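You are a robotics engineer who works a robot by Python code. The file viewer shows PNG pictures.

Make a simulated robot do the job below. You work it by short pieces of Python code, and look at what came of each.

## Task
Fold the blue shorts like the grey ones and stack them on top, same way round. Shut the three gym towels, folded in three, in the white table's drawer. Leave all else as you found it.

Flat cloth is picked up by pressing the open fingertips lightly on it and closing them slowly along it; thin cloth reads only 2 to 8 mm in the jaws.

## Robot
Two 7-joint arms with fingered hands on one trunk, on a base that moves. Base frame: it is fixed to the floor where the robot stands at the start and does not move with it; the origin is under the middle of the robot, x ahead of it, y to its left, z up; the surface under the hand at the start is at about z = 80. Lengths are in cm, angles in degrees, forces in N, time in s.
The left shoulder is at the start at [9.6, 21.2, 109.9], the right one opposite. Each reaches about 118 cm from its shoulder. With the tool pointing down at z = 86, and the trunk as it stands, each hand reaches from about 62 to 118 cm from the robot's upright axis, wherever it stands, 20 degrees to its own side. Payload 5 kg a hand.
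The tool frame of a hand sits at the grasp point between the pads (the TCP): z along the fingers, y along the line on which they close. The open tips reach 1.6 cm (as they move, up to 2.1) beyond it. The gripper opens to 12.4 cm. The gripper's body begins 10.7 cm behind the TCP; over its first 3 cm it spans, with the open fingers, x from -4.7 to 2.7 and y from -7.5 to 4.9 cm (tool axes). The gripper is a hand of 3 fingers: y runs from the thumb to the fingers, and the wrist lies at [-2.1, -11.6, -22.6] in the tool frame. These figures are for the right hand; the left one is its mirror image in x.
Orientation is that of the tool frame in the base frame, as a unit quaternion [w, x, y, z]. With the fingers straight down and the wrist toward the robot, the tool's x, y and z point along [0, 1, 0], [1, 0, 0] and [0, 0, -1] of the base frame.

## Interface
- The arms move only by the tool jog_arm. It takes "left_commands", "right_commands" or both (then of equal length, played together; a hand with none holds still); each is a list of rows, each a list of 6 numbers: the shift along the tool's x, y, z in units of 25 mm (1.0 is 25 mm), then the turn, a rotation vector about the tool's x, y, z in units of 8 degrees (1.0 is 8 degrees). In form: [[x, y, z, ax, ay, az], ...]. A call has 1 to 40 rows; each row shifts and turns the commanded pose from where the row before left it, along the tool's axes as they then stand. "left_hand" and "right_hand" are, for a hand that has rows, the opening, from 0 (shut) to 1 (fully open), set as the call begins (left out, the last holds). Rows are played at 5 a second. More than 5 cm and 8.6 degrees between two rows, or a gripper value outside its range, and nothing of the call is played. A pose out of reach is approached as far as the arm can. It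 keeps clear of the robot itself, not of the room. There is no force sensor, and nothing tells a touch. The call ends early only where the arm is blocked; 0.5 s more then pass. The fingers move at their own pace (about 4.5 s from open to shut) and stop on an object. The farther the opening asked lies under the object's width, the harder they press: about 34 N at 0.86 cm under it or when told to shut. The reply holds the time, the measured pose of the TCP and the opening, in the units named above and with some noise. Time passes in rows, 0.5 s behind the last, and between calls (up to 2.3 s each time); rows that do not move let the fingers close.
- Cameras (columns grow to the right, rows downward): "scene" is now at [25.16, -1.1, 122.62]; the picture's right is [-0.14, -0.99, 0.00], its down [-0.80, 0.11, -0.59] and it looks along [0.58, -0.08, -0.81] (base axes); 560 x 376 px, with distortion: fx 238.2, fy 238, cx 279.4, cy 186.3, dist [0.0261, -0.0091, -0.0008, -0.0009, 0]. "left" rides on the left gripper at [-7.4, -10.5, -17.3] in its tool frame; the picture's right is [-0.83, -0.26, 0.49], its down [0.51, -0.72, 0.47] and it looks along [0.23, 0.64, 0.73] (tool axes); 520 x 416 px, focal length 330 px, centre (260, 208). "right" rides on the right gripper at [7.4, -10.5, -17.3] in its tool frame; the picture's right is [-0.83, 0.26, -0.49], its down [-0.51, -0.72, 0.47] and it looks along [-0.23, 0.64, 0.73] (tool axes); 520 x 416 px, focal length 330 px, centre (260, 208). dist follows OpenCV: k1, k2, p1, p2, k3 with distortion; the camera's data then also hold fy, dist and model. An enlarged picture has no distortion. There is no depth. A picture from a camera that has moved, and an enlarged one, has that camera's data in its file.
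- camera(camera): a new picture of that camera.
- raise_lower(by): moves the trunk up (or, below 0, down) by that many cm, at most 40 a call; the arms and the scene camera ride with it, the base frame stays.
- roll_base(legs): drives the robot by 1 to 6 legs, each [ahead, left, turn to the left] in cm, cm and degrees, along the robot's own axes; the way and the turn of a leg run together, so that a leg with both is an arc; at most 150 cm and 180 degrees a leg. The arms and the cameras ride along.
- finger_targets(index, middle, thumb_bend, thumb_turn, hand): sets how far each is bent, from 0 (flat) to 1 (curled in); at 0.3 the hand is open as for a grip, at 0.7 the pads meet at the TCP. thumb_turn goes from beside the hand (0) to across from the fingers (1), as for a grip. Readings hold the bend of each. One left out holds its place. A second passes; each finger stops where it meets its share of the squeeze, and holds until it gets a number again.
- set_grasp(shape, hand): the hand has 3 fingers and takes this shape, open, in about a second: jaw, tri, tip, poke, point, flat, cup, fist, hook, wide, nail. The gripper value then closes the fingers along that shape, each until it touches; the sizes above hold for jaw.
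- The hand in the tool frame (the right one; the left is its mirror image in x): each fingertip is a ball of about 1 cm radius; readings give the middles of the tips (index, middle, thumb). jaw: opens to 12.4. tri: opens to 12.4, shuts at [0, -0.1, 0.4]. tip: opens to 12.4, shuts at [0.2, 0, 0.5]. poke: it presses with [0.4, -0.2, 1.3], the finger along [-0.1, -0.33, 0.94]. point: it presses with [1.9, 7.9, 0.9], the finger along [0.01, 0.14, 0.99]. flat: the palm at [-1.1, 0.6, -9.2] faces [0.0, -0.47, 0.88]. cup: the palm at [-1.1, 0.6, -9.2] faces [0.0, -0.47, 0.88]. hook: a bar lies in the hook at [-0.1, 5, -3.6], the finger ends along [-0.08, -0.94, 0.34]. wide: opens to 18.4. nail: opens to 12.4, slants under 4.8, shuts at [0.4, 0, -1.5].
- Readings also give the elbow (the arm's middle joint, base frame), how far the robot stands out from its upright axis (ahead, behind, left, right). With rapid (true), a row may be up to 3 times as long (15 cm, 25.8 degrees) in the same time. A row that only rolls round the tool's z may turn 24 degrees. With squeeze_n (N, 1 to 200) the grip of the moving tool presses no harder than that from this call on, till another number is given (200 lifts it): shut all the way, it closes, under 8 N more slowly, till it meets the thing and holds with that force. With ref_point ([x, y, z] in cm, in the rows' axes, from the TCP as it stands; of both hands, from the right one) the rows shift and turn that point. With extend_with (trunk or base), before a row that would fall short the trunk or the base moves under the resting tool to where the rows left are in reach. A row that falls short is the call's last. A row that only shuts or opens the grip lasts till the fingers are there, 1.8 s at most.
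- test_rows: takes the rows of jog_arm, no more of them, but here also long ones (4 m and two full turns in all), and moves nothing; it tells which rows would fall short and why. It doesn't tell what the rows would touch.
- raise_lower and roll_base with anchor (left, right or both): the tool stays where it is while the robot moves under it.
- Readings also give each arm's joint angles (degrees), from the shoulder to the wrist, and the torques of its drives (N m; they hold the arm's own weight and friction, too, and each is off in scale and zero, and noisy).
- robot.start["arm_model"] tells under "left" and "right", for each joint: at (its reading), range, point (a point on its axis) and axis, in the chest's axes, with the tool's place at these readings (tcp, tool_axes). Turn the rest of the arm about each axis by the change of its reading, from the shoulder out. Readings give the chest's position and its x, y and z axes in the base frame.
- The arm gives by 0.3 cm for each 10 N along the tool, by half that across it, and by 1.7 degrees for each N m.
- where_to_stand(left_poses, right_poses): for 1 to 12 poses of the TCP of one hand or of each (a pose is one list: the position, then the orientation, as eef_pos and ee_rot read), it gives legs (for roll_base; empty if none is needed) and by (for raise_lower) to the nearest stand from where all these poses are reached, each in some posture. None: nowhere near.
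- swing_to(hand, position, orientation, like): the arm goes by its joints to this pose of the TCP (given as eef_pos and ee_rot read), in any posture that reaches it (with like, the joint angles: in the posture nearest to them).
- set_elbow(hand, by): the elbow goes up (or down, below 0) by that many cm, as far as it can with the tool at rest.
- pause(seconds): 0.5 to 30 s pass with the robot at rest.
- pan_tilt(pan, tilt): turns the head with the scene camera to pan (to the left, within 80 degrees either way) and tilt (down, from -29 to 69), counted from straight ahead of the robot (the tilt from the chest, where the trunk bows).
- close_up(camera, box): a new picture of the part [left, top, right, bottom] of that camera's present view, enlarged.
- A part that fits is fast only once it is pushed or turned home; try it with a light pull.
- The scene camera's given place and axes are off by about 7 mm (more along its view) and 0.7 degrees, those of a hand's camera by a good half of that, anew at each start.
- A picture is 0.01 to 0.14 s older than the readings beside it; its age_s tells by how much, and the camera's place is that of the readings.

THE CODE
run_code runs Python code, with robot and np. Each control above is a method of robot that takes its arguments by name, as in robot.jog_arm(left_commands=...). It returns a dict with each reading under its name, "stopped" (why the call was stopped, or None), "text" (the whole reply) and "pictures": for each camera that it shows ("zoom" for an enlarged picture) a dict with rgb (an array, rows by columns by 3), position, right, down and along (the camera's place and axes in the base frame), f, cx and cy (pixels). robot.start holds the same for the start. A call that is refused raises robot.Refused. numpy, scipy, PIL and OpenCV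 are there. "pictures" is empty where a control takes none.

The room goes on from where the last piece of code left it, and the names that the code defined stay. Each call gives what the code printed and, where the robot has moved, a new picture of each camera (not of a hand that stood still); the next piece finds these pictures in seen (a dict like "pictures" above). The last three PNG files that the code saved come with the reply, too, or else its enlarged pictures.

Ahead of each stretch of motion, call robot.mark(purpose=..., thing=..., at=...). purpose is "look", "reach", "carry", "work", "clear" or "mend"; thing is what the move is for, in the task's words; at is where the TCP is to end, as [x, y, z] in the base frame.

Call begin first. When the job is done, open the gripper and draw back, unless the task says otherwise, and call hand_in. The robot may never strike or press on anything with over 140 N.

Request:
begin()

```text
The code runs in /workdir/runs/start0.
t: 0.0
left_eef_pos: [82.22, 18.96, 93.37]
left_ee_rot: [0.002, 0.709, 0.705, -0.002]
left_finger_gap: 12.36
left_shape: jaw
left_bend: [0.3, 0.3, 0.3, 0.97]
left_fingertips: [[-0.91, 7.14, 0.38], [1.64, 7.07, 0.46], [0.0, -7.17, 0.13]]
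left_joint angles: [91.4, 33.7, -33.6, 105.8, 39.2, -100.9, 37.3]
left_joint torques: [51.6, 5.77, 14.83, 4.22, -0.23, 1.87, 0.46]
left_elbow: [45.22, 46.11, 89.4]
right_eef_pos: [62.72, -37.52, 91.72]
right_ee_rot: [-0.002, 0.708, 0.706, -0.002]
right_finger_gap: 12.36
right_shape: jaw
right_bend: [0.3, 0.3, 0.3, 0.97]
right_fingertips: [[0.91, 7.08, 0.45], [-1.56, 7.22, 0.58], [0.01, -7.19, 0.18]]
right_joint angles: [22.8, 115.0, 6.4, 129.6, 71.2, -45.2, 60.2]
right_joint torques: [19.51, 28.22, 14.41, -3.33, -0.27, 0.58, -0.08]
right_elbow: [17.62, -64.39, 129.19]
trunk travel left (down, up): [-28.8, 27.5]
robot x, y, heading: [-0.27, -0.17, 0.2]
stands out: [92.0, 30.0, 56.0, 74.0]
chest position: [7.99, 0.0, 111.05]
chest axes: [[0.8138, 0.0, -0.5812], [0.0, 1.0, 0.0], [0.5812, 0.0, 0.8138]]
head pan, tilt: [-8.1, 53.8]
at 0 s; pictures: scene, right, left
```

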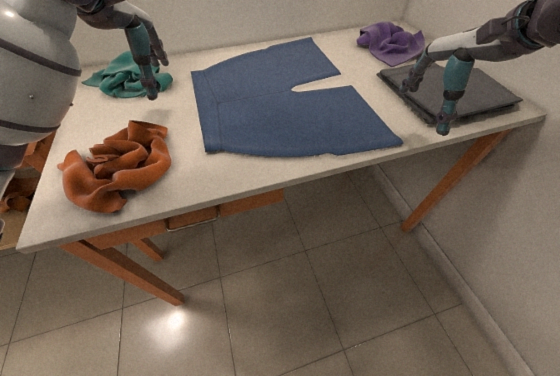

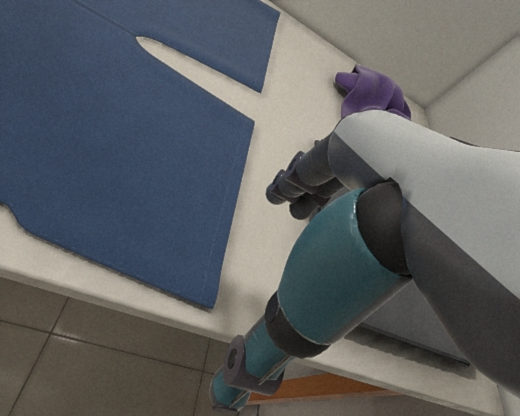

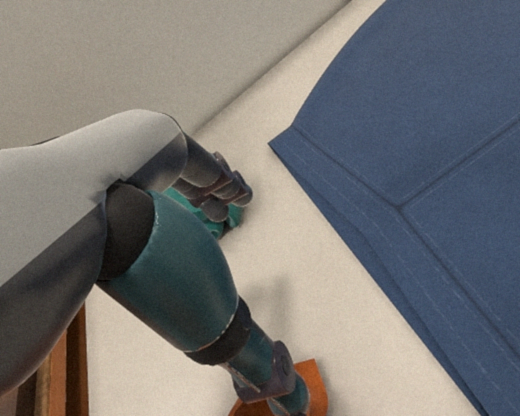

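```python
from PIL import Image
import json
print(robot.start.keys())
print(json.dumps(robot.start['arm_model'],default=lambda o:np.array(o).tolist()))
p=robot.start['pictures']['scene']
print({k:v for k,v in p.items() if k!='rgb'})
def save(p,name,scale=1):
    im=Image.fromarray(p['rgb'])
    if scale!=1: im=im.resize((int(im.width*scale),int(im.height*scale)),Image.LANCZOS)
    im.save(name)
save(p,'s0.png',2)
r=robot.close_up(camera='scene',box=[360,10,560,150]);print(r['text'])
z1=r['pictures']['zoom'];save(z1,'z1.png');print(z1['rgb'].shape,{k:v for k,v in z1.items() if k!='rgb'})
r=robot.close_up(camera='scene',box=[40,150,300,320]);z2=r['pictures']['zoom'];save(z2,'z2.png')
```

```text
dict_keys(['stopped', 'text', 't', 'left_eef_pos', 'left_ee_rot', 'left_finger_gap', 'left_shape', 'left_bend', 'left_fingertips', 'left_joint angles', 'left_joint torques', 'left_elbow', 'right_eef_pos', 'right_ee_rot', 'right_finger_gap', 'right_shape', 'right_bend', 'right_fingertips', 'right_joint angles', 'right_joint torques', 'right_elbow', 'trunk travel left (down, up)', 'robot x, y, heading', 'stands out', 'chest position', 'chest axes', 'head pan, tilt', 'pictures', 'arm_model'])
{"left": {"at": [91.42, 33.68, -33.62, 105.78, 39.25, -100.91, 37.29], "range": [[-66.0, 170.0], [-23.0, 147.0], [-147.0, 147.0], [2.0, 144.0], [-164.0, 164.0], [-115.0, 115.0], [-172.0, 172.0]], "point": [[2.0, 12.79, 0.0], [2.0, 21.17, 0.0], [13.94, 29.13, 0.3], [42.82, 46.05, 4.01], [46.68, 39.12, 16.24], [48.16, 21.28, 40.35], [53.4, 21.24, 38.7]], "axis": [[0.0, -1.0, 0.0], [-0.0248, 0.0, 0.9997], [-0.8319, -0.5546, -0.0207], [0.4754, -0.6929, -0.542], [-0.0493, 0.5942, -0.8028], [-0.1875, -0.795, -0.5769], [-0.954, 0.0075, 0.2998]], "slides": [false, false, false, false, false, false, false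], "tcp": [70.67, 18.96, 28.74], "tool_axes": [[0.0074, 1.0, -0.0014], [0.8136, -0.0052, 0.5815], [0.5814, -0.0055, -0.8136]]}, "right": {"at": [22.81, 114.96, 6.43, 129.63, 71.23, -45.21, 60.18], "range": [[-66.0, 170.0], [-23.0, 147.0], [-147.0, 147.0], [2.0, 144.0], [-164.0, 164.0], [-115.0, 115.0], [-172.0, 172.0]], "point": [[2.0, -12.8, 0.0], [2.0, -21.17, 0.0], [-0.35, -34.19, 5.58], [-2.68, -64.38, 20.33], [9.89, -58.09, 24.2], [33.3, -39.63, 27.83], [38.54, -39.64, 26.14]], "axis": [[0.0, -1.0, 0.0], [-0.9218, 0.0, -0.3877], [-0.1636, -0.9066, 0.3889], [-0.4525, 0.4193, 0.7871], [0.7795, 0.6147, 0.1206], [0.2646, -0.4977, 0.826], [0.9521, -0.0012, -0.3057]], "slides": [false, false, false, false, false, false, false], "tcp": [55.76, -37.52, 16.07], "tool_axes": [[0.0012, 1.0, 0.0], [0.8172, -0.001, 0.5764], [0.5764, -0.0007, -0.8172]]}}
{'position': array([ 25.16,  -1.1 , 122.62]), 'right': array([-0.1408, -0.99  ,  0.    ]), 'down': array([-0.7994,  0.1137, -0.59  ]), 'along': array([ 0.5841, -0.0831, -0.8074]), 'f': 238.2, 'cx': 279.4, 'cy': 186.3, 'fy': 238.0, 'dist': array([ 0.0261, -0.0091, -0.0008, -0.0009,  0.    ]), 'model': 'radial', 'age_s': 0.041}
2.71 times; it has an f, cx and cy of its own
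(375, 560, 3) {'position': array([ 25.16,  -1.1 , 122.62]), 'right': array([-0.1408, -0.99  ,  0.    ]), 'down': array([-0.7994,  0.1137, -0.59  ]), 'along': array([ 0.5841, -0.0831, -0.8074]), 'f': 645.7, 'cx': -203.0, 'cy': 471.5, 'age_s': 0.041}
at 0 s; pictures: s0.png, z1.png, z2.png
```

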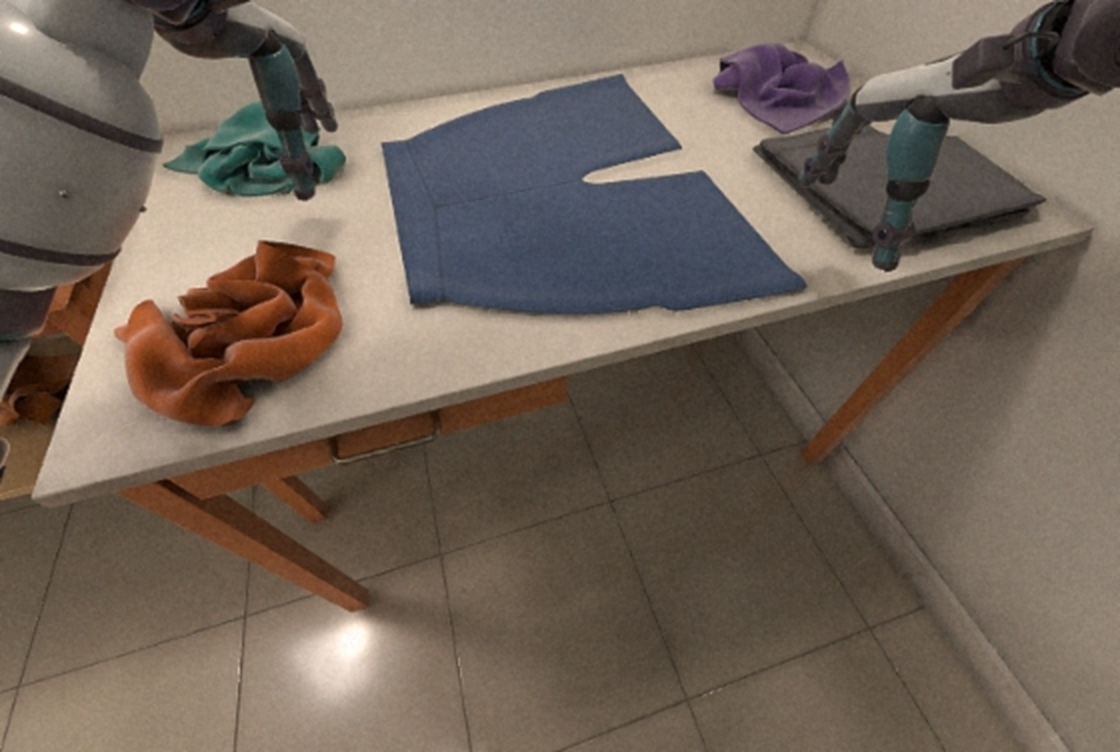

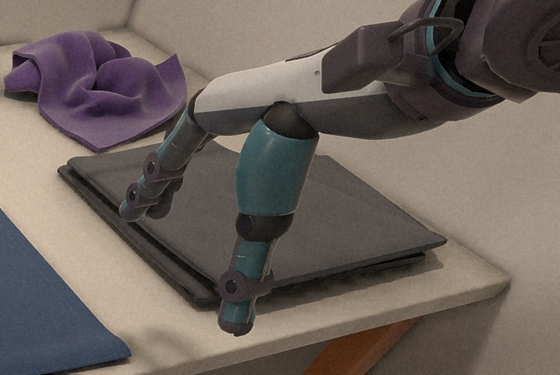

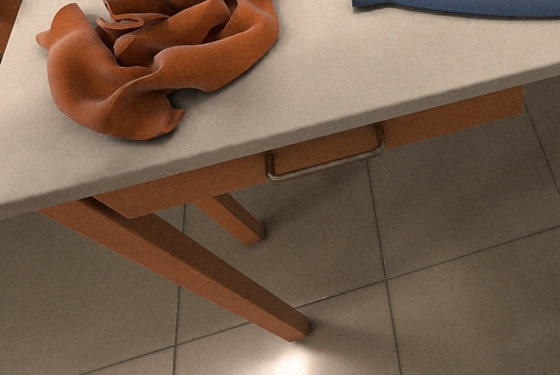

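```python
import cv2
from scipy.spatial.transform import Rotation as R
np.set_printoptions(precision=2,suppress=True,linewidth=150)
def ray(p,u,v):
    f=p['f'];fy=p.get('fy',f)
    if 'dist' in p and p['dist'] is not None:
        K=np.array([[f,0,p['cx']],[0,fy,p['cy']],[0,0,1.]])
        x,y=cv2.undistortPoints(np.array([[[u,v]]],float),K,np.array(p['dist'],float))[0,0]
    else: x,y=(u-p['cx'])/f,(v-p['cy'])/fy
    d=np.array(p['along'])+x*np.array(p['right'])+y*np.array(p['down'])
    return np.array(p['position'],float),d/np.linalg.norm(d)
def onz(p,u,v,z=80):
    o,d=ray(p,u,v);return o+d*(z-o[2])/d[2]
def proj(p,P):
    P=np.atleast_2d(np.array(P,float))-np.array(p['position'])
    c=np.stack([P@np.array(p['right']),P@np.array(p['down']),P@np.array(p['along'])],1)
    x=c[:,0]/c[:,2];y=c[:,1]/c[:,2]
    if 'dist' in p and p['dist'] is not None:
        k1,k2,p1,p2,k3=p['dist'];r2=x*x+y*y;k=1+k1*r2+k2*r2**2+k3*r2**3
        x,y=x*k+2*p1*x*y+p2*(r2+2*x*x),y*k+p1*(r2+2*y*y)+2*p2*x*y
    uv=np.stack([x*p['f']+p['cx'],y*p.get('fy',p['f'])+p['cy']],1)
    uv[c[:,2]<=0]=-1e4
    return uv
def tri(obs):
    A=np.zeros((3,3));b=np.zeros(3)
    for p,u,v in obs:
        o,d=ray(p,u,v);M=np.eye(3)-np.outer(d,d);A+=M;b+=M@o
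    X=np.linalg.solve(A,b)
    return X,[np.linalg.norm(np.cross(X-ray(*o)[0],ray(*o)[1])) for o in obs]
S0=robot.start['pictures']['scene'];L0=robot.start['pictures']['left'];R0=robot.start['pictures']['right']
for n,(u,v) in dict(tFL=(17,248),tFR=(546,115),tBR=(402,20),wN=(206,152),wF=(191,71),hemNo=(403,143),hemNi=(352,86),crotch=(292,90),hemFi=(341,74),hemFo=(311,37)).items():
    print(n,onz(S0,u,v))
robot.mark(purpose='look',thing='the room left of the table',at=[82.2,19,93.4])
r=robot.pan_tilt(pan=55,tilt=30);print(r['text'])
save(r['pictures']['scene'],'a.png',2) if r['pictures'] else None
```

```text
tFL [48.83 44.02 80.  ]
tFR [ 69.76 -82.22  80.  ]
tBR [138.02 -71.64  80.  ]
wN [68.92 10.96 80.  ]
wF [107.97  17.26  80.  ]
hemNo [ 65.04 -38.46  80.  ]
hemNi [ 91.77 -33.85  80.  ]
crotch [ 92.36 -14.65  80.  ]
hemFi [ 99.18 -32.47  80.  ]
hemFo [127.77 -28.55  80.  ]
t: 1.7
left_eef_pos: [82.22, 18.96, 93.37]
left_ee_rot: [0.002, 0.709, 0.705, -0.002]
left_finger_gap: 12.36
left_shape: jaw
left_bend: [0.3, 0.3, 0.3, 0.97]
left_fingertips: [[-0.91, 7.14, 0.38], [1.64, 7.07, 0.46], [0.0, -7.17, 0.13]]
left_joint angles: [91.4, 33.7, -33.6, 105.8, 39.3, -100.9, 37.3]
left_joint torques: [51.23, 5.26, 14.02, 4.81, -0.38, 1.85, 0.43]
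left_elbow: [45.22, 46.11, 89.4]
right_eef_pos: [62.72, -37.52, 91.72]
right_ee_rot: [-0.002, 0.708, 0.706, -0.002]
right_finger_gap: 12.36
right_shape: jaw
right_bend: [0.3, 0.3, 0.3, 0.97]
right_fingertips: [[0.91, 7.08, 0.45], [-1.56, 7.22, 0.58], [0.01, -7.19, 0.18]]
right_joint angles: [22.8, 115.0, 6.4, 129.6, 71.2, -45.2, 60.2]
right_joint torques: [19.74, 27.51, 14.04, -3.58, -0.25, 0.7, -0.24]
right_elbow: [17.62, -64.39, 129.19]
trunk travel left (down, up): [-28.8, 27.5]
robot x, y, heading: [-0.27, -0.17, 0.2]
stands out: [92.0, 30.0, 56.0, 74.0]
chest position: [7.99, 0.0, 111.05]
chest axes: [[0.8138, 0.0, -0.5812], [0.0, 1.0, 0.0], [0.5812, 0.0, 0.8138]]
head pan, tilt: [54.9, 30.1]
at 2 s; pictures: scene
```

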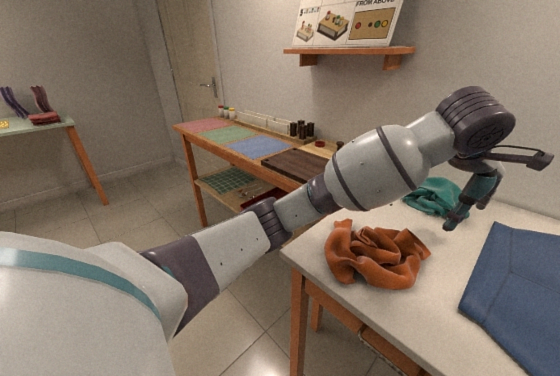

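```python
S1=seen['scene']
def zoom(cam,box,name=None,scale=1):
    z=robot.close_up(camera=cam,box=[int(b) for b in box])['pictures']['zoom']
    if name: save(z,name,scale)
    return z
zoom('scene',[0,60,150,200],'a.png',1.5);zoom('scene',[160,90,360,230],'b.png',1.5);zoom('scene',[300,160,500,310],'c.png',1.5)
```

```text
at 2 s; pictures: a.png, b.png, c.png
```

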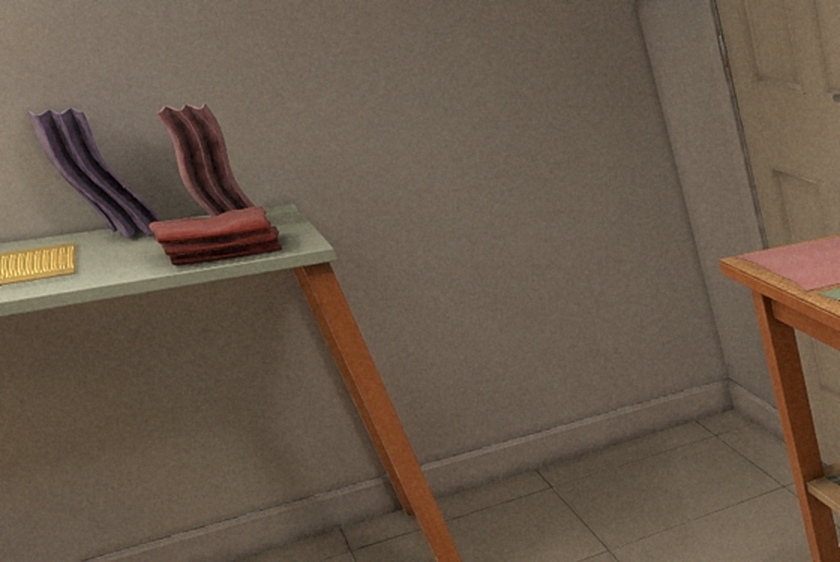

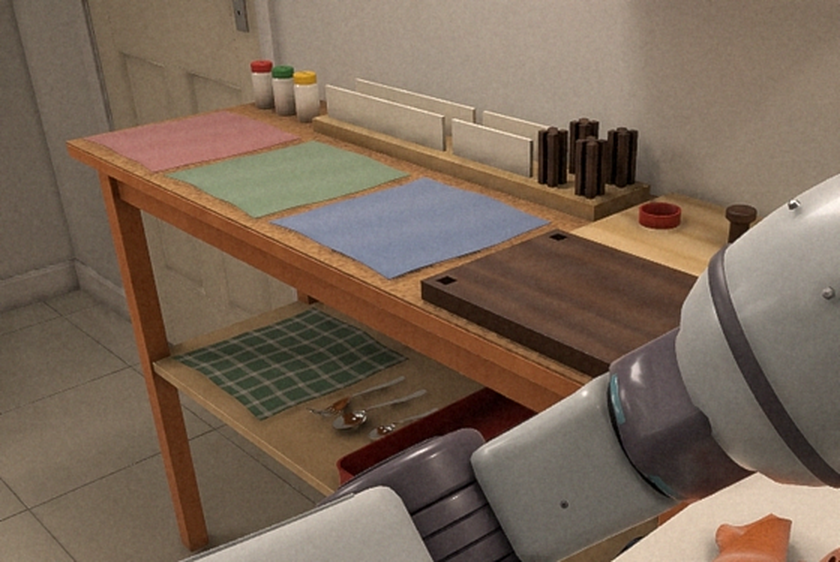

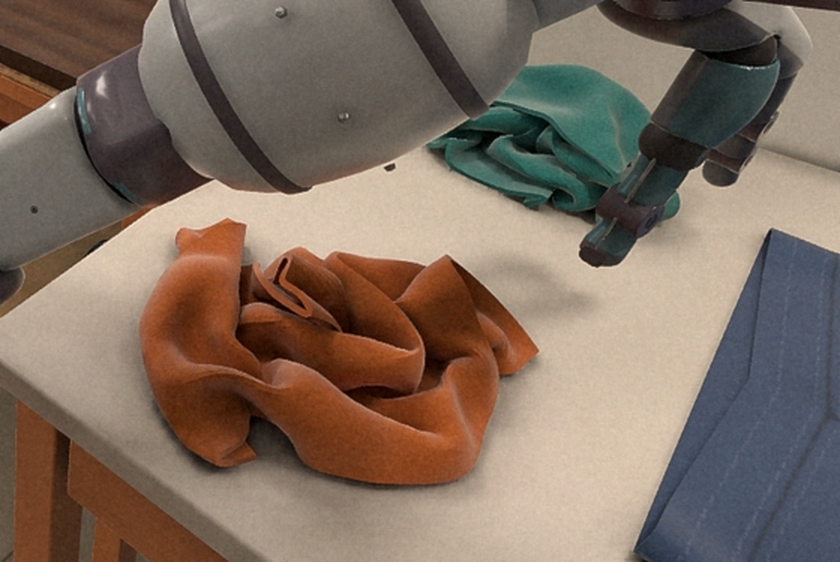

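```python
robot.mark(purpose='look',thing='grey shorts',at=[62.7,-37.5,91.7])
r=robot.pan_tilt(pan=-30,tilt=42)
S2=robot.camera(camera='scene')['pictures']['scene']
print({k:v for k,v in S2.items() if k!='rgb'})
save(S2,'a.png',2)
print(proj(S2,[[70,-50,80],[100,-50,80],[72,-78,80],[100,-75,80]]))
```

```text
{'position': array([ 25.19,  -4.5 , 124.37]), 'right': array([-0.5 , -0.87,  0.  ]), 'down': array([-0.58,  0.33, -0.74]), 'along': array([ 0.64, -0.37, -0.67]), 'f': 238.2, 'cx': 279.4, 'cy': 186.3, 'fy': 238.0, 'dist': array([ 0.03, -0.01, -0.  , -0.  ,  0.  ]), 'model': 'radial', 'age_s': 0.015}
[[332.9  160.51]
 [284.17 122.06]
 [389.7  134.92]
 [333.45 108.47]]
at 4 s; pictures: scene, a.png
```

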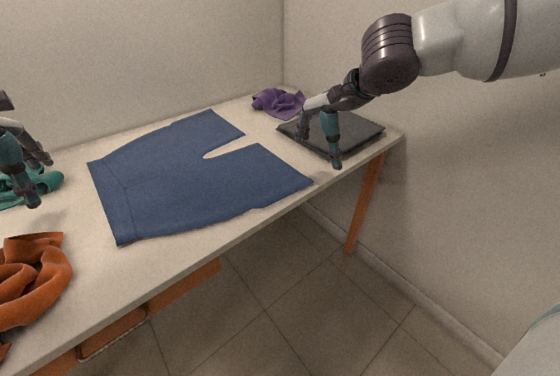

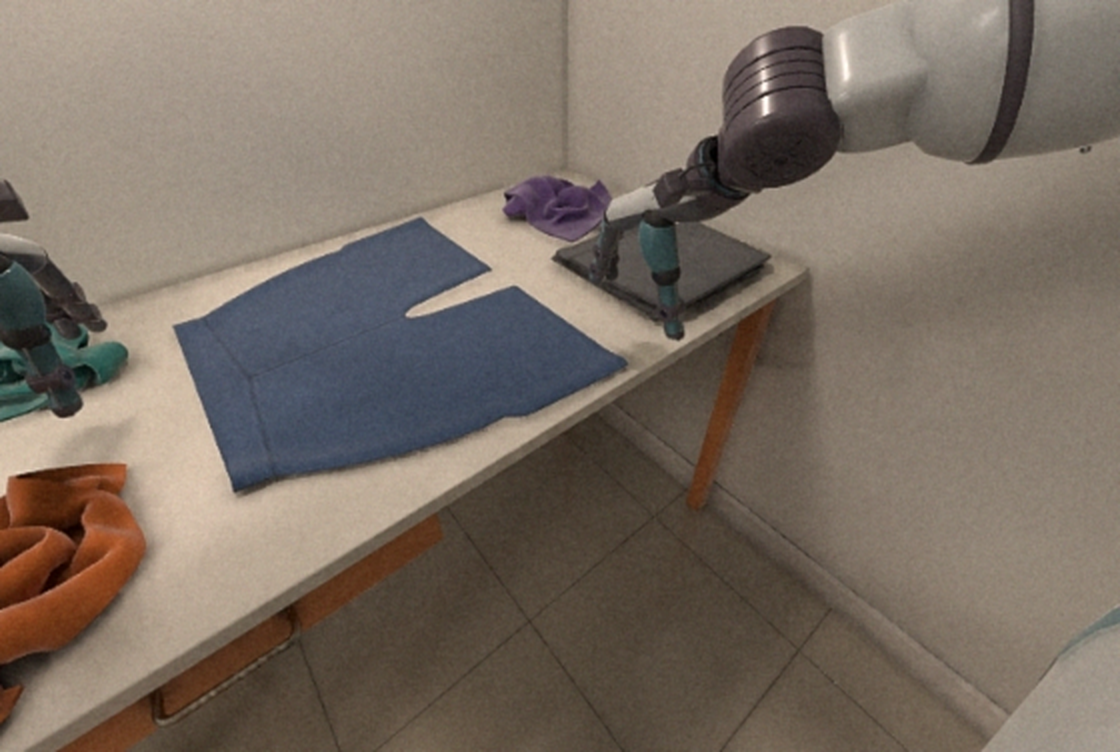

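```python
z3=zoom('scene',[270,100,335,165],'a.png',2);z4=zoom('scene',[320,105,395,165],'b.png',2)
z5=zoom('right',[330,290,500,400],'c.png',2)
```

```text
at 4 s; pictures: a.png, b.png, c.png
```

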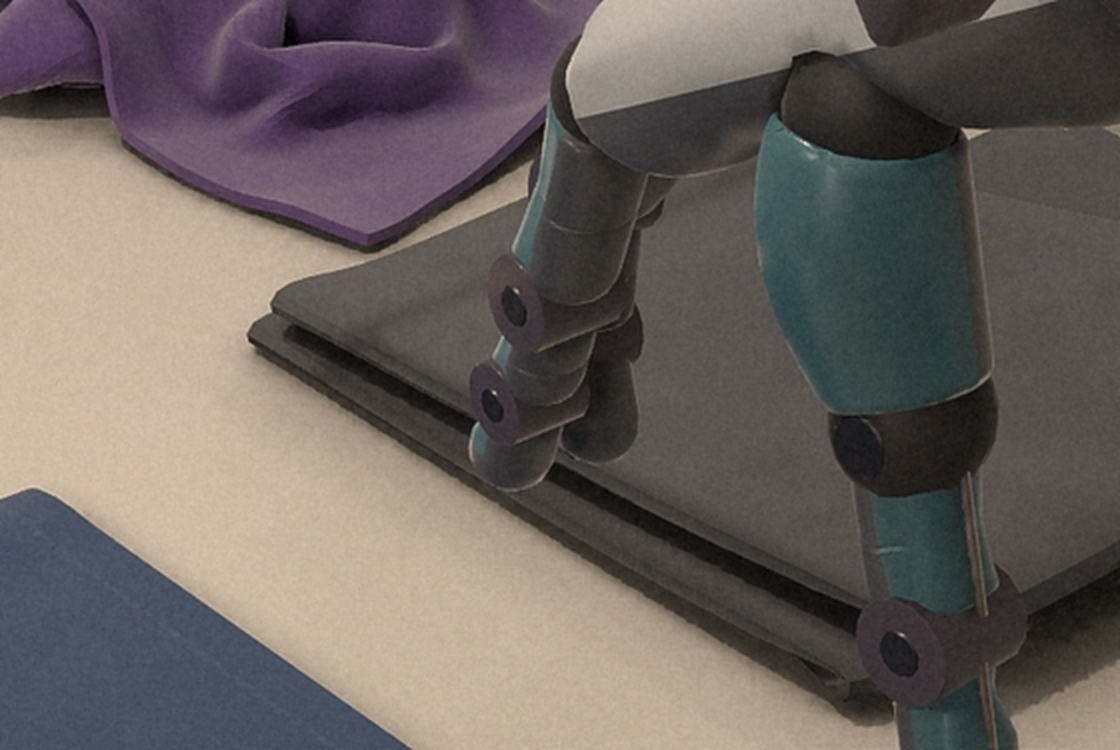

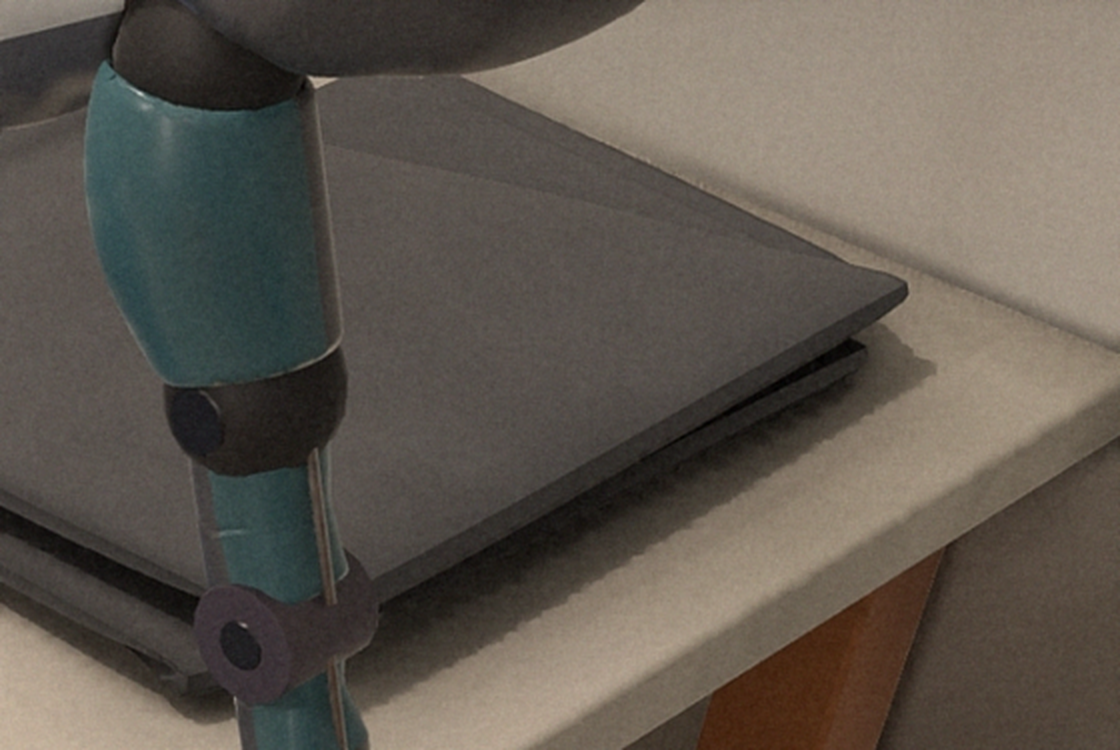

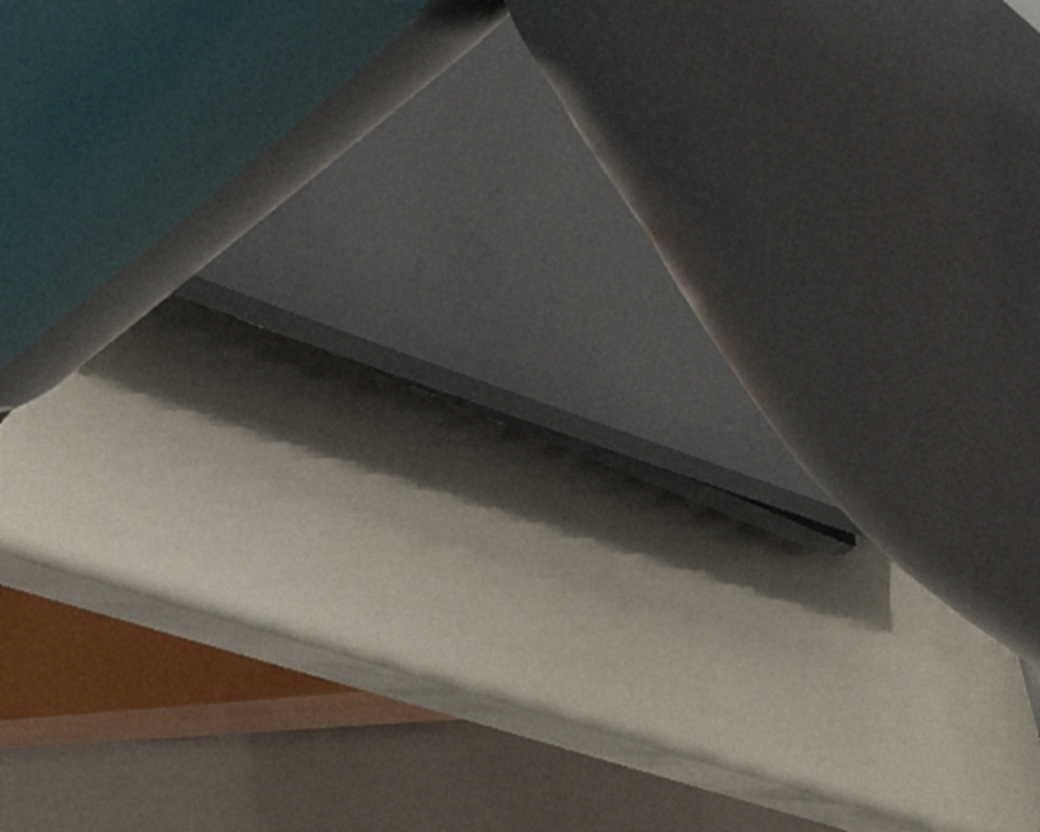

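```python
TH=np.radians(9.4)
def topview(p,x0,x1,y0,y1,z=80,s=10,th=0,grid=10,name=None):
    # picture: up = +X(frame rotated by th), left = +Y
    H=int((x1-x0)*s);W=int((y1-y0)*s)
    X=x1-(np.arange(H)+.5)/s;Y=y1-(np.arange(W)+.5)/s
    XX,YY=np.meshgrid(X,Y,indexing='ij')
    c,sn=np.cos(th),np.sin(th)
    P=np.stack([c*XX-sn*YY,sn*XX+c*YY,np.full_like(XX,z)],-1).reshape(-1,3)
    ps=p if isinstance(p,list) else [p]
    out=np.zeros((H,W,3),np.uint8)
    for q in ps:
        uv=proj(q,P).astype(np.float32).reshape(H,W,2)
        im=cv2.remap(q['rgb'],uv[...,0],uv[...,1],cv2.INTER_CUBIC)
        h,w=q['rgb'].shape[:2]
        m=(uv[...,0]>=0)&(uv[...,0]<=w-1)&(uv[...,1]>=0)&(uv[...,1]<=h-1)
        out[m]=im[m]
    if grid:
        ov=out.copy()
        for x in np.arange(np.ceil(x0/grid)*grid,x1+.01,grid):
            r=int((x1-x)*s);cv2.line(ov,(0,r),(W,r),(255,255,0),1)
        for y in np.arange(np.ceil(y0/grid)*grid,y1+.01,grid):
            cc=int((y1-y)*s);cv2.line(ov,(cc,0),(cc,H),(255,255,0),1)
        out=cv2.addWeighted(ov,.3,out,.7,0)
        for x in np.arange(np.ceil(x0/grid)*grid,x1+.01,grid):
            cv2.putText(out,'%g'%x,(2,int((x1-x)*s)-2),0,.45,(255,0,0),1)
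        for y in np.arange(np.ceil(y0/grid)*grid,y1+.01,grid):
            cv2.putText(out,'%g'%y,(int((y1-y)*s)+2,12),0,.45,(255,0,0),1)
    if name: Image.fromarray(out).save(name)
    return out
def gam(im,g=0.6): return (255*(im/255.)**g).astype(np.uint8)
topview(S0,45,135,-105,45,z=80,s=8,th=TH,name='a.png')
o=topview([S2,z3,z4],55,105,-100,-50,z=82,s=20,th=TH);Image.fromarray(gam(o)).save('b.png')
o=topview([R0],45,135,-105,-5,z=80,s=10,th=TH);Image.fromarray(o).save('c.png')
```

```text
at 4 s; pictures: a.png, b.png, c.png
```

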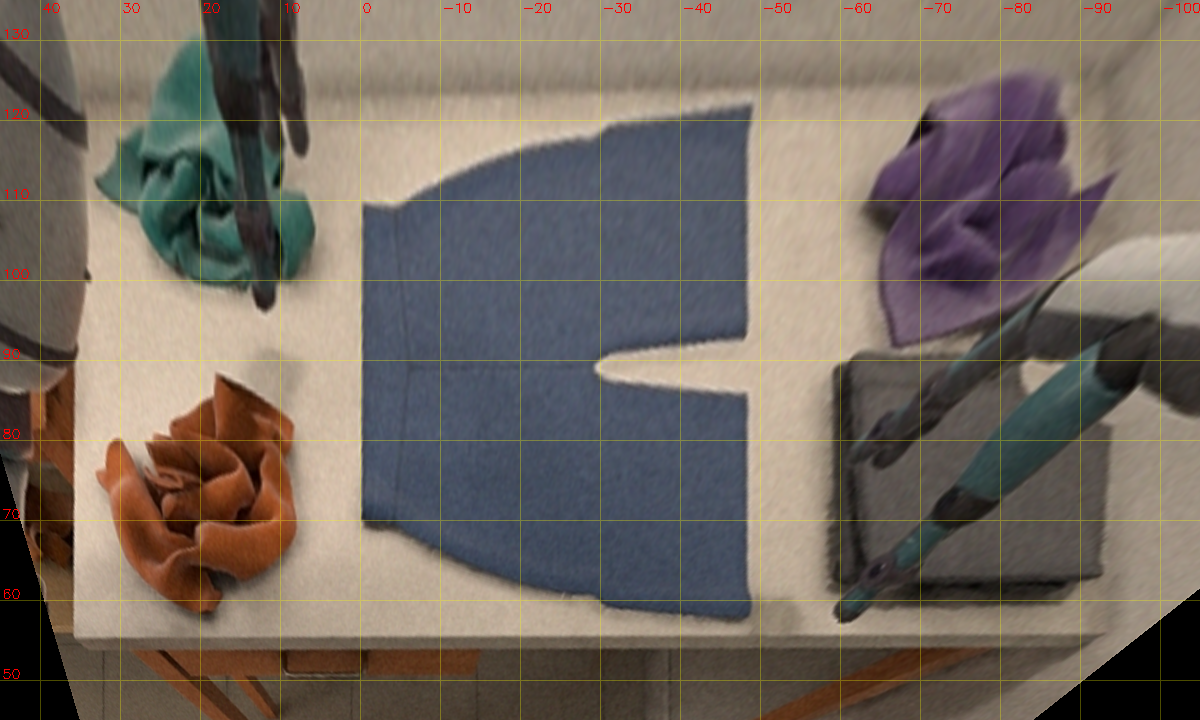

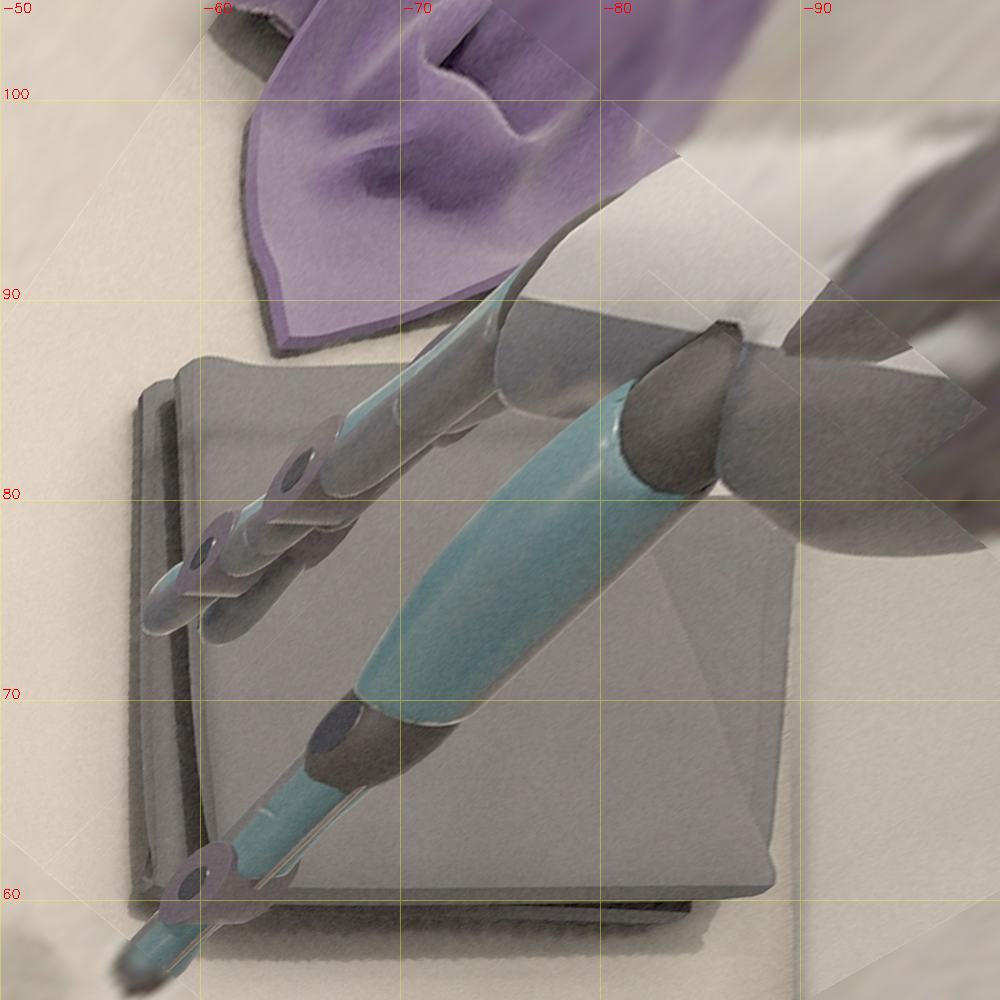

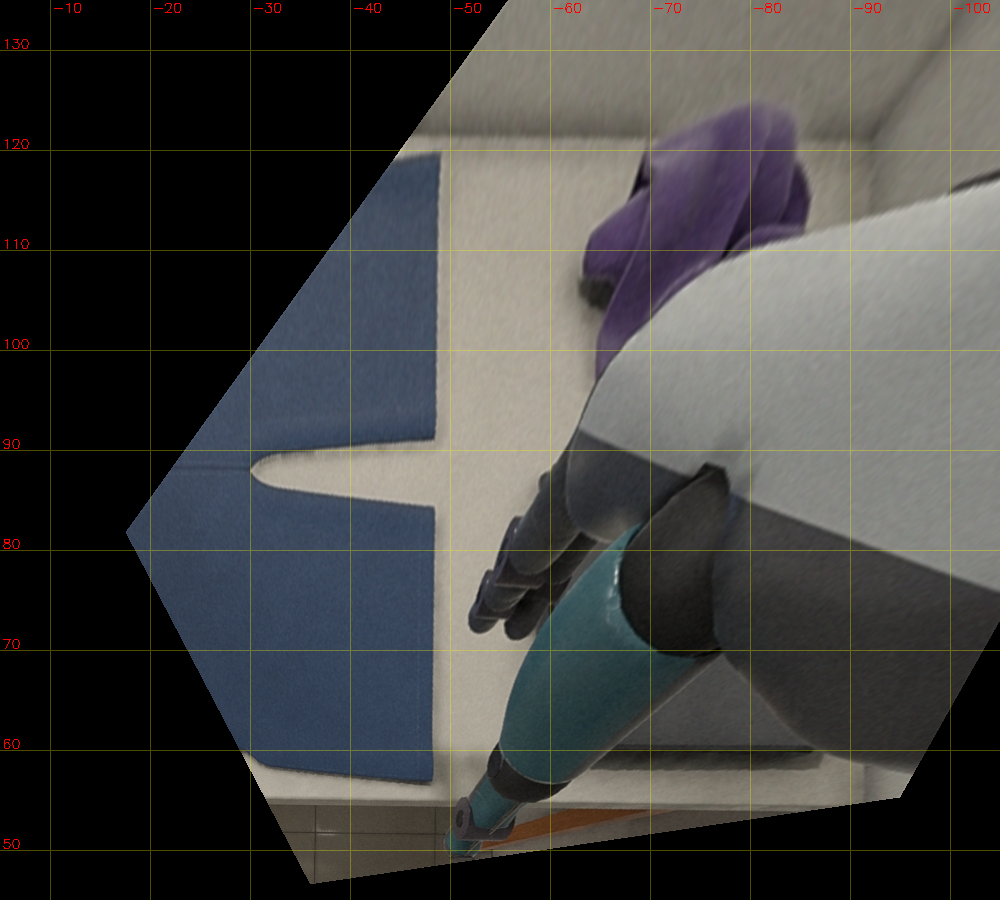

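```python
print(tri([(S0,292,90.3),(R0,136.5,38)]))
print(tri([(S0,352,86),(R0,254,122)]))
print(tri([(S0,341,74),(R0,263,92)]))
print(tri([(S0,403,143),(R0,215,306)]))
print(tri([(S0,191,71),(L0,269,143)]))
print(tri([(S0,218,102),(L0,400,208)]))
AM=robot.start['arm_model']
def fk(hand,q,st):
    m=AM[hand];Rm=np.eye(3);t=np.zeros(3);pts=[];axs=[]
    for i in range(7):
        a=np.array(m['axis'][i],float);a/=np.linalg.norm(a);p=np.array(m['point'][i],float)
        pts.append(Rm@p+t);axs.append(Rm@a)
        Ri=R.from_rotvec(a*np.radians(q[i]-m['at'][i])).as_matrix()
        t=Rm@(p-Ri@p)+t;Rm=Rm@Ri
    tcp=Rm@np.array(m['tcp'])+t;Rt=Rm@np.array(m['tool_axes']).T
    C=np.array(st['chest axes']).T;c=np.array(st['chest position'])
    return C@tcp+c,C@Rt,np.array(pts)@C.T+c,np.array(axs)@C.T
def Q2R(q): return R.from_quat([q[1],q[2],q[3],q[0]]).as_matrix()
def R2Q(M):
    q=R.from_matrix(M).as_quat();return [q[3],q[0],q[1],q[2]]
st=robot.start
for h in ('left','right'):
    a=fk(h,st[h+'_joint angles'],st);print(a[0],'\n',a[1],'\n',a[2],'\n',Q2R(st[h+'_ee_rot']))
print(robot.where_to_stand(left_poses=[[107,15,81,0,.707,.707,0],[69,10,81,0,.707,.707,0]],right_poses=[[122,-27,81,0,.707,.707,0],[66,-36,81,0,.707,.707,0]])['text'])
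```

```text
(array([ 93.16, -14.88,  79.1 ]), [np.float64(0.25290182765689023), np.float64(0.25290182765687547)])
(array([ 91.91, -34.09,  79.56]), [np.float64(0.3095196940817123), np.float64(0.3095196940817419)])
(array([101.15, -33.4 ,  78.56]), [np.float64(0.2653592475455103), np.float64(0.2653592475454977)])
(array([ 64.27, -38.09,  80.58]), [np.float64(0.2614060006842851), np.float64(0.2614060006842926)])
(array([107.89,  16.79,  80.23]), [np.float64(0.457297433199714), np.float64(0.45729743319968896)])
(array([88.72,  7.8 , 80.52]), [np.float64(0.3157770056584669), np.float64(0.3157770056584635)])
[82.21 19.   93.37] 
 [[ 0.    1.    0.  ]
 [ 1.   -0.   -0.01]
 [-0.01  0.   -1.  ]] 
 [[  9.62  12.79 109.89]
 [  9.62  21.17 109.89]
 [ 19.5   29.13 103.19]
 [ 45.15  46.07  89.42]
 [ 55.4   39.14  97.13]
 [ 70.62  21.3  115.89]
 [ 73.93  21.26 111.51]] 
 [[ 0.01  1.   -0.  ]
 [ 1.   -0.01 -0.01]
 [-0.01  0.   -1.  ]]
[ 62.72 -37.56  91.71] 
 [[ 0.    1.   -0.01]
 [ 1.   -0.   -0.  ]
 [-0.   -0.01 -1.  ]] 
 [[  9.62 -12.8  109.89]
 [  9.62 -21.17 109.89]
 [ 10.95 -34.19 115.8 ]
 [ 17.63 -64.37 129.18]
 [ 30.11 -58.09 125.01]
 [ 51.28 -39.65 114.34]
 [ 54.56 -39.66 109.92]] 
 [[ 0.    1.   -0.01]
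 [ 1.   -0.    0.  ]
 [-0.   -0.01 -1.  ]]
legs: [[30.0, 15.0, 0.0], [0.0, 0.0, 15.0]]
by: 0.0
at 4 s; pictures: scene
```

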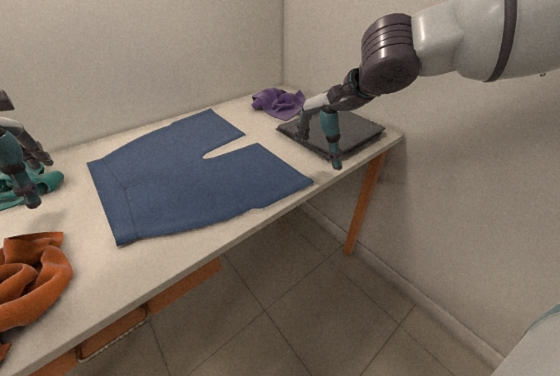

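```python
def ik(hand,P,Rt,st,q0,iters=60,qref=None,w=0.0):
    q=np.array(q0,float);rg=np.array(AM[hand]['range'])
    for it in range(iters):
        p,Rc,pts,axs=fk(hand,q,st)
        e=np.r_[P-p,20*R.from_matrix(Rt@Rc.T).as_rotvec()]
        if np.linalg.norm(e)<0.03 and (qref is None or it>15): break
        J=np.vstack([np.cross(axs,p-pts).T,20*axs.T])
        n=np.linalg.norm(e)
        if n>10: e*=10/n
        act=np.ones(7)
        for k in range(3):
            Jm=J*act;Ji=Jm.T@np.linalg.inv(Jm@Jm.T+1.0*np.eye(6));dq=Ji@e
            if qref is not None: dq+=act*((np.eye(7)-Ji@Jm)@(w*np.radians(np.array(qref)-q)))
            qn=q+np.degrees(dq);bad=((qn<rg[:,0]+2)&(dq<0))|((qn>rg[:,1]-2)&(dq>0))
            if not bad.any(): break
            act[bad]=0
        q=np.clip(qn,rg[:,0]+2,rg[:,1]-2)
    p,Rc,pts,axs=fk(hand,q,st)
    err=np.linalg.norm(np.r_[P-p,20*R.from_matrix(Rt@Rc.T).as_rotvec()])
    return q,err,pts
def Rz(a): return R.from_euler('z',a,degrees=True).as_matrix()
RD=np.array([[0,1,0],[1,0,0],[0,0,-1.]])
def ori(yaw=0,pitch=0,roll=0):
    # yaw: direction of tool y from +X; pitch>0: fingers point forward (along tool y); roll>0: fingers point to tool +x (left at yaw 0)
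    return Rz(yaw)@R.from_euler('y',-pitch,degrees=True).as_matrix()@R.from_euler('x',roll,degrees=True).as_matrix()@RD
rng=np.random.default_rng(0)
def sols(hand,P,Rt,st,n=14):
    out=[];rg=np.array(AM[hand]['range'])
    for k in range(n):
        q0=np.array([rng.uniform(0,120),rng.uniform(0,120),rng.uniform(-80,40),rng.uniform(40,130),rng.uniform(-20,100),rng.uniform(-100,-20),rng.uniform(-30,90)])
        q,e,pts=ik(hand,np.array(P,float),Rt,st,q0,iters=40)
        if e<0.3: out.append((q,pts[3]))
    return out
import time
t0=time.time()
stU={'chest position':[0,0,138],'chest axes':np.eye(3)}
for nm,s in (('now',st),('up',stU)):
  for x in (40,50,60,80,100,110):
    o=sols('right',[x,-22,81],ori(),s)
    if o:
        o.sort(key=lambda a:-a[1][1]);print(nm,x,len(o),o[0][1],o[0][0].round(),o[-1][1])
    else: print(nm,x,None)
print(time.time()-t0)
```

```text
now 40 None
now 50 None
now 60 14 [ 26.38 -52.77  77.91] [  58.   43.  -19.  139.   33. -103.   44.] [ 29.28 -64.02 100.96]
now 80 14 [ 37.82 -29.5   71.97] [  68.   10.   -5.  109.   10. -103.    8.] [ 39.47 -57.54 100.5 ]
now 100 14 [ 49.08 -29.71  83.95] [ 88.  11. -13.  71.  14. -84.   8.] [ 50.34 -46.44 107.51]
now 110 12 [ 54.99 -25.83  94.97] [103.   7. -14.  39.  13. -69.   4.] [ 55.26 -34.2  102.83]
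up 40 13 [-10.73  -5.49  94.48] [-21. -20.  16. 133.   3. -73. -27.] [ 15.71 -63.38 119.76]
up 50 13 [-0.52 -6.12 92.51] [ -7. -20.  17. 123.  -1. -75. -26.] [ 21.47 -61.39 120.52]
up 60 13 [  6.21 -28.3   90.74] [  1.   9.  -3. 111.   5. -75.   6.] [ 25.33 -58.6  119.11]
up 80 12 [ 26.47 -11.01  98.  ] [ 27. -14.  22.  81. -10. -67. -21.] [ 37.05 -49.61 121.73]
up 100 None
up 110 None
1.0985908508300781
at 4 s; pictures: none, as the robot has not moved
```

```python
robot.mark(purpose='reach',thing='blue shorts',at=[62.7,-37.5,109])
r=robot.raise_lower(by=18);print(r['text']);ST=r
```

```text
t: 6.5
left_eef_pos: [82.3, 18.97, 111.22]
left_ee_rot: [0.002, 0.709, 0.705, -0.002]
left_finger_gap: 12.36
left_shape: jaw
left_bend: [0.3, 0.3, 0.3, 0.97]
left_fingertips: [[-0.91, 7.14, 0.38], [1.64, 7.07, 0.46], [0.0, -7.17, 0.13]]
left_joint angles: [78.0, 26.3, -26.7, 100.0, 32.0, -102.5, 29.1]
left_joint torques: [53.08, 4.25, 12.13, 6.2, -0.13, 1.94, 0.41]
left_elbow: [43.48, 40.91, 104.8]
right_eef_pos: [62.71, -37.57, 109.58]
right_ee_rot: [-0.003, 0.707, 0.707, -0.002]
right_finger_gap: 12.38
right_shape: jaw
right_bend: [0.3, 0.3, 0.3, 0.97]
right_fingertips: [[0.91, 7.08, 0.45], [-1.56, 7.22, 0.58], [0.01, -7.19, 0.18]]
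right_joint angles: [3.0, 115.3, 14.3, 125.2, 72.6, -45.5, 58.5]
right_joint torques: [21.84, 26.44, 14.83, -3.1, -0.28, 0.74, -0.13]
right_elbow: [17.0, -64.02, 146.3]
trunk travel left (down, up): [-46.8, 9.5]
robot x, y, heading: [-0.26, -0.17, 0.2]
stands out: [92.0, 26.0, 50.0, 74.0]
chest position: [4.49, -0.02, 128.5]
chest axes: [[0.915, 0.0001, -0.4034], [0.0, 1.0, 0.0002], [0.4034, -0.0001, 0.915]]
head pan, tilt: [-30.1, 42.0]
at 6 s; pictures: scene, right, left
```

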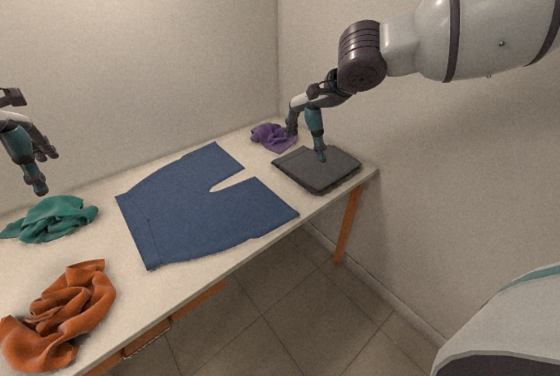

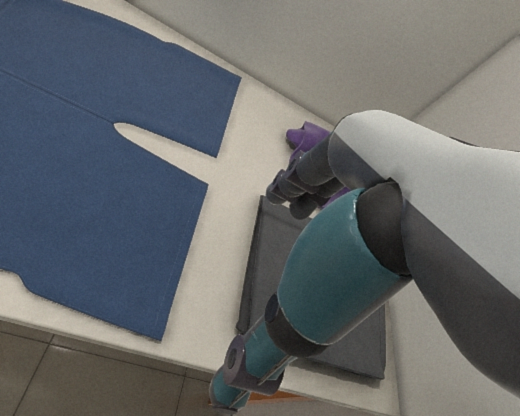

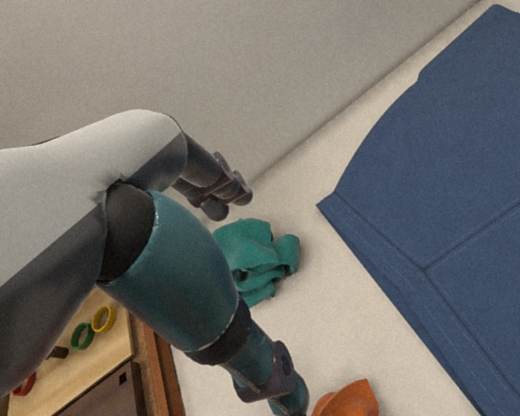

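```python
S3=seen['scene'];R1=seen['right'];L1=seen['left']
def zoomg(cam,box,name,scale=2,g=0.6):
    z=zoom(cam,box);im=Image.fromarray(gam(z['rgb'],g));im.resize((int(im.width*scale),int(im.height*scale)),Image.LANCZOS).save(name);return z
z6=zoomg('scene',[268,136,366,200],'a.png')
z7=zoomg('right',[200,185,340,350],'b.png')
o=topview([z6],55,95,-97,-52,z=82,s=22,th=TH,grid=5);Image.fromarray(gam(o)).save('c.png')
```

```text
at 6 s; pictures: a.png, b.png, c.png
```

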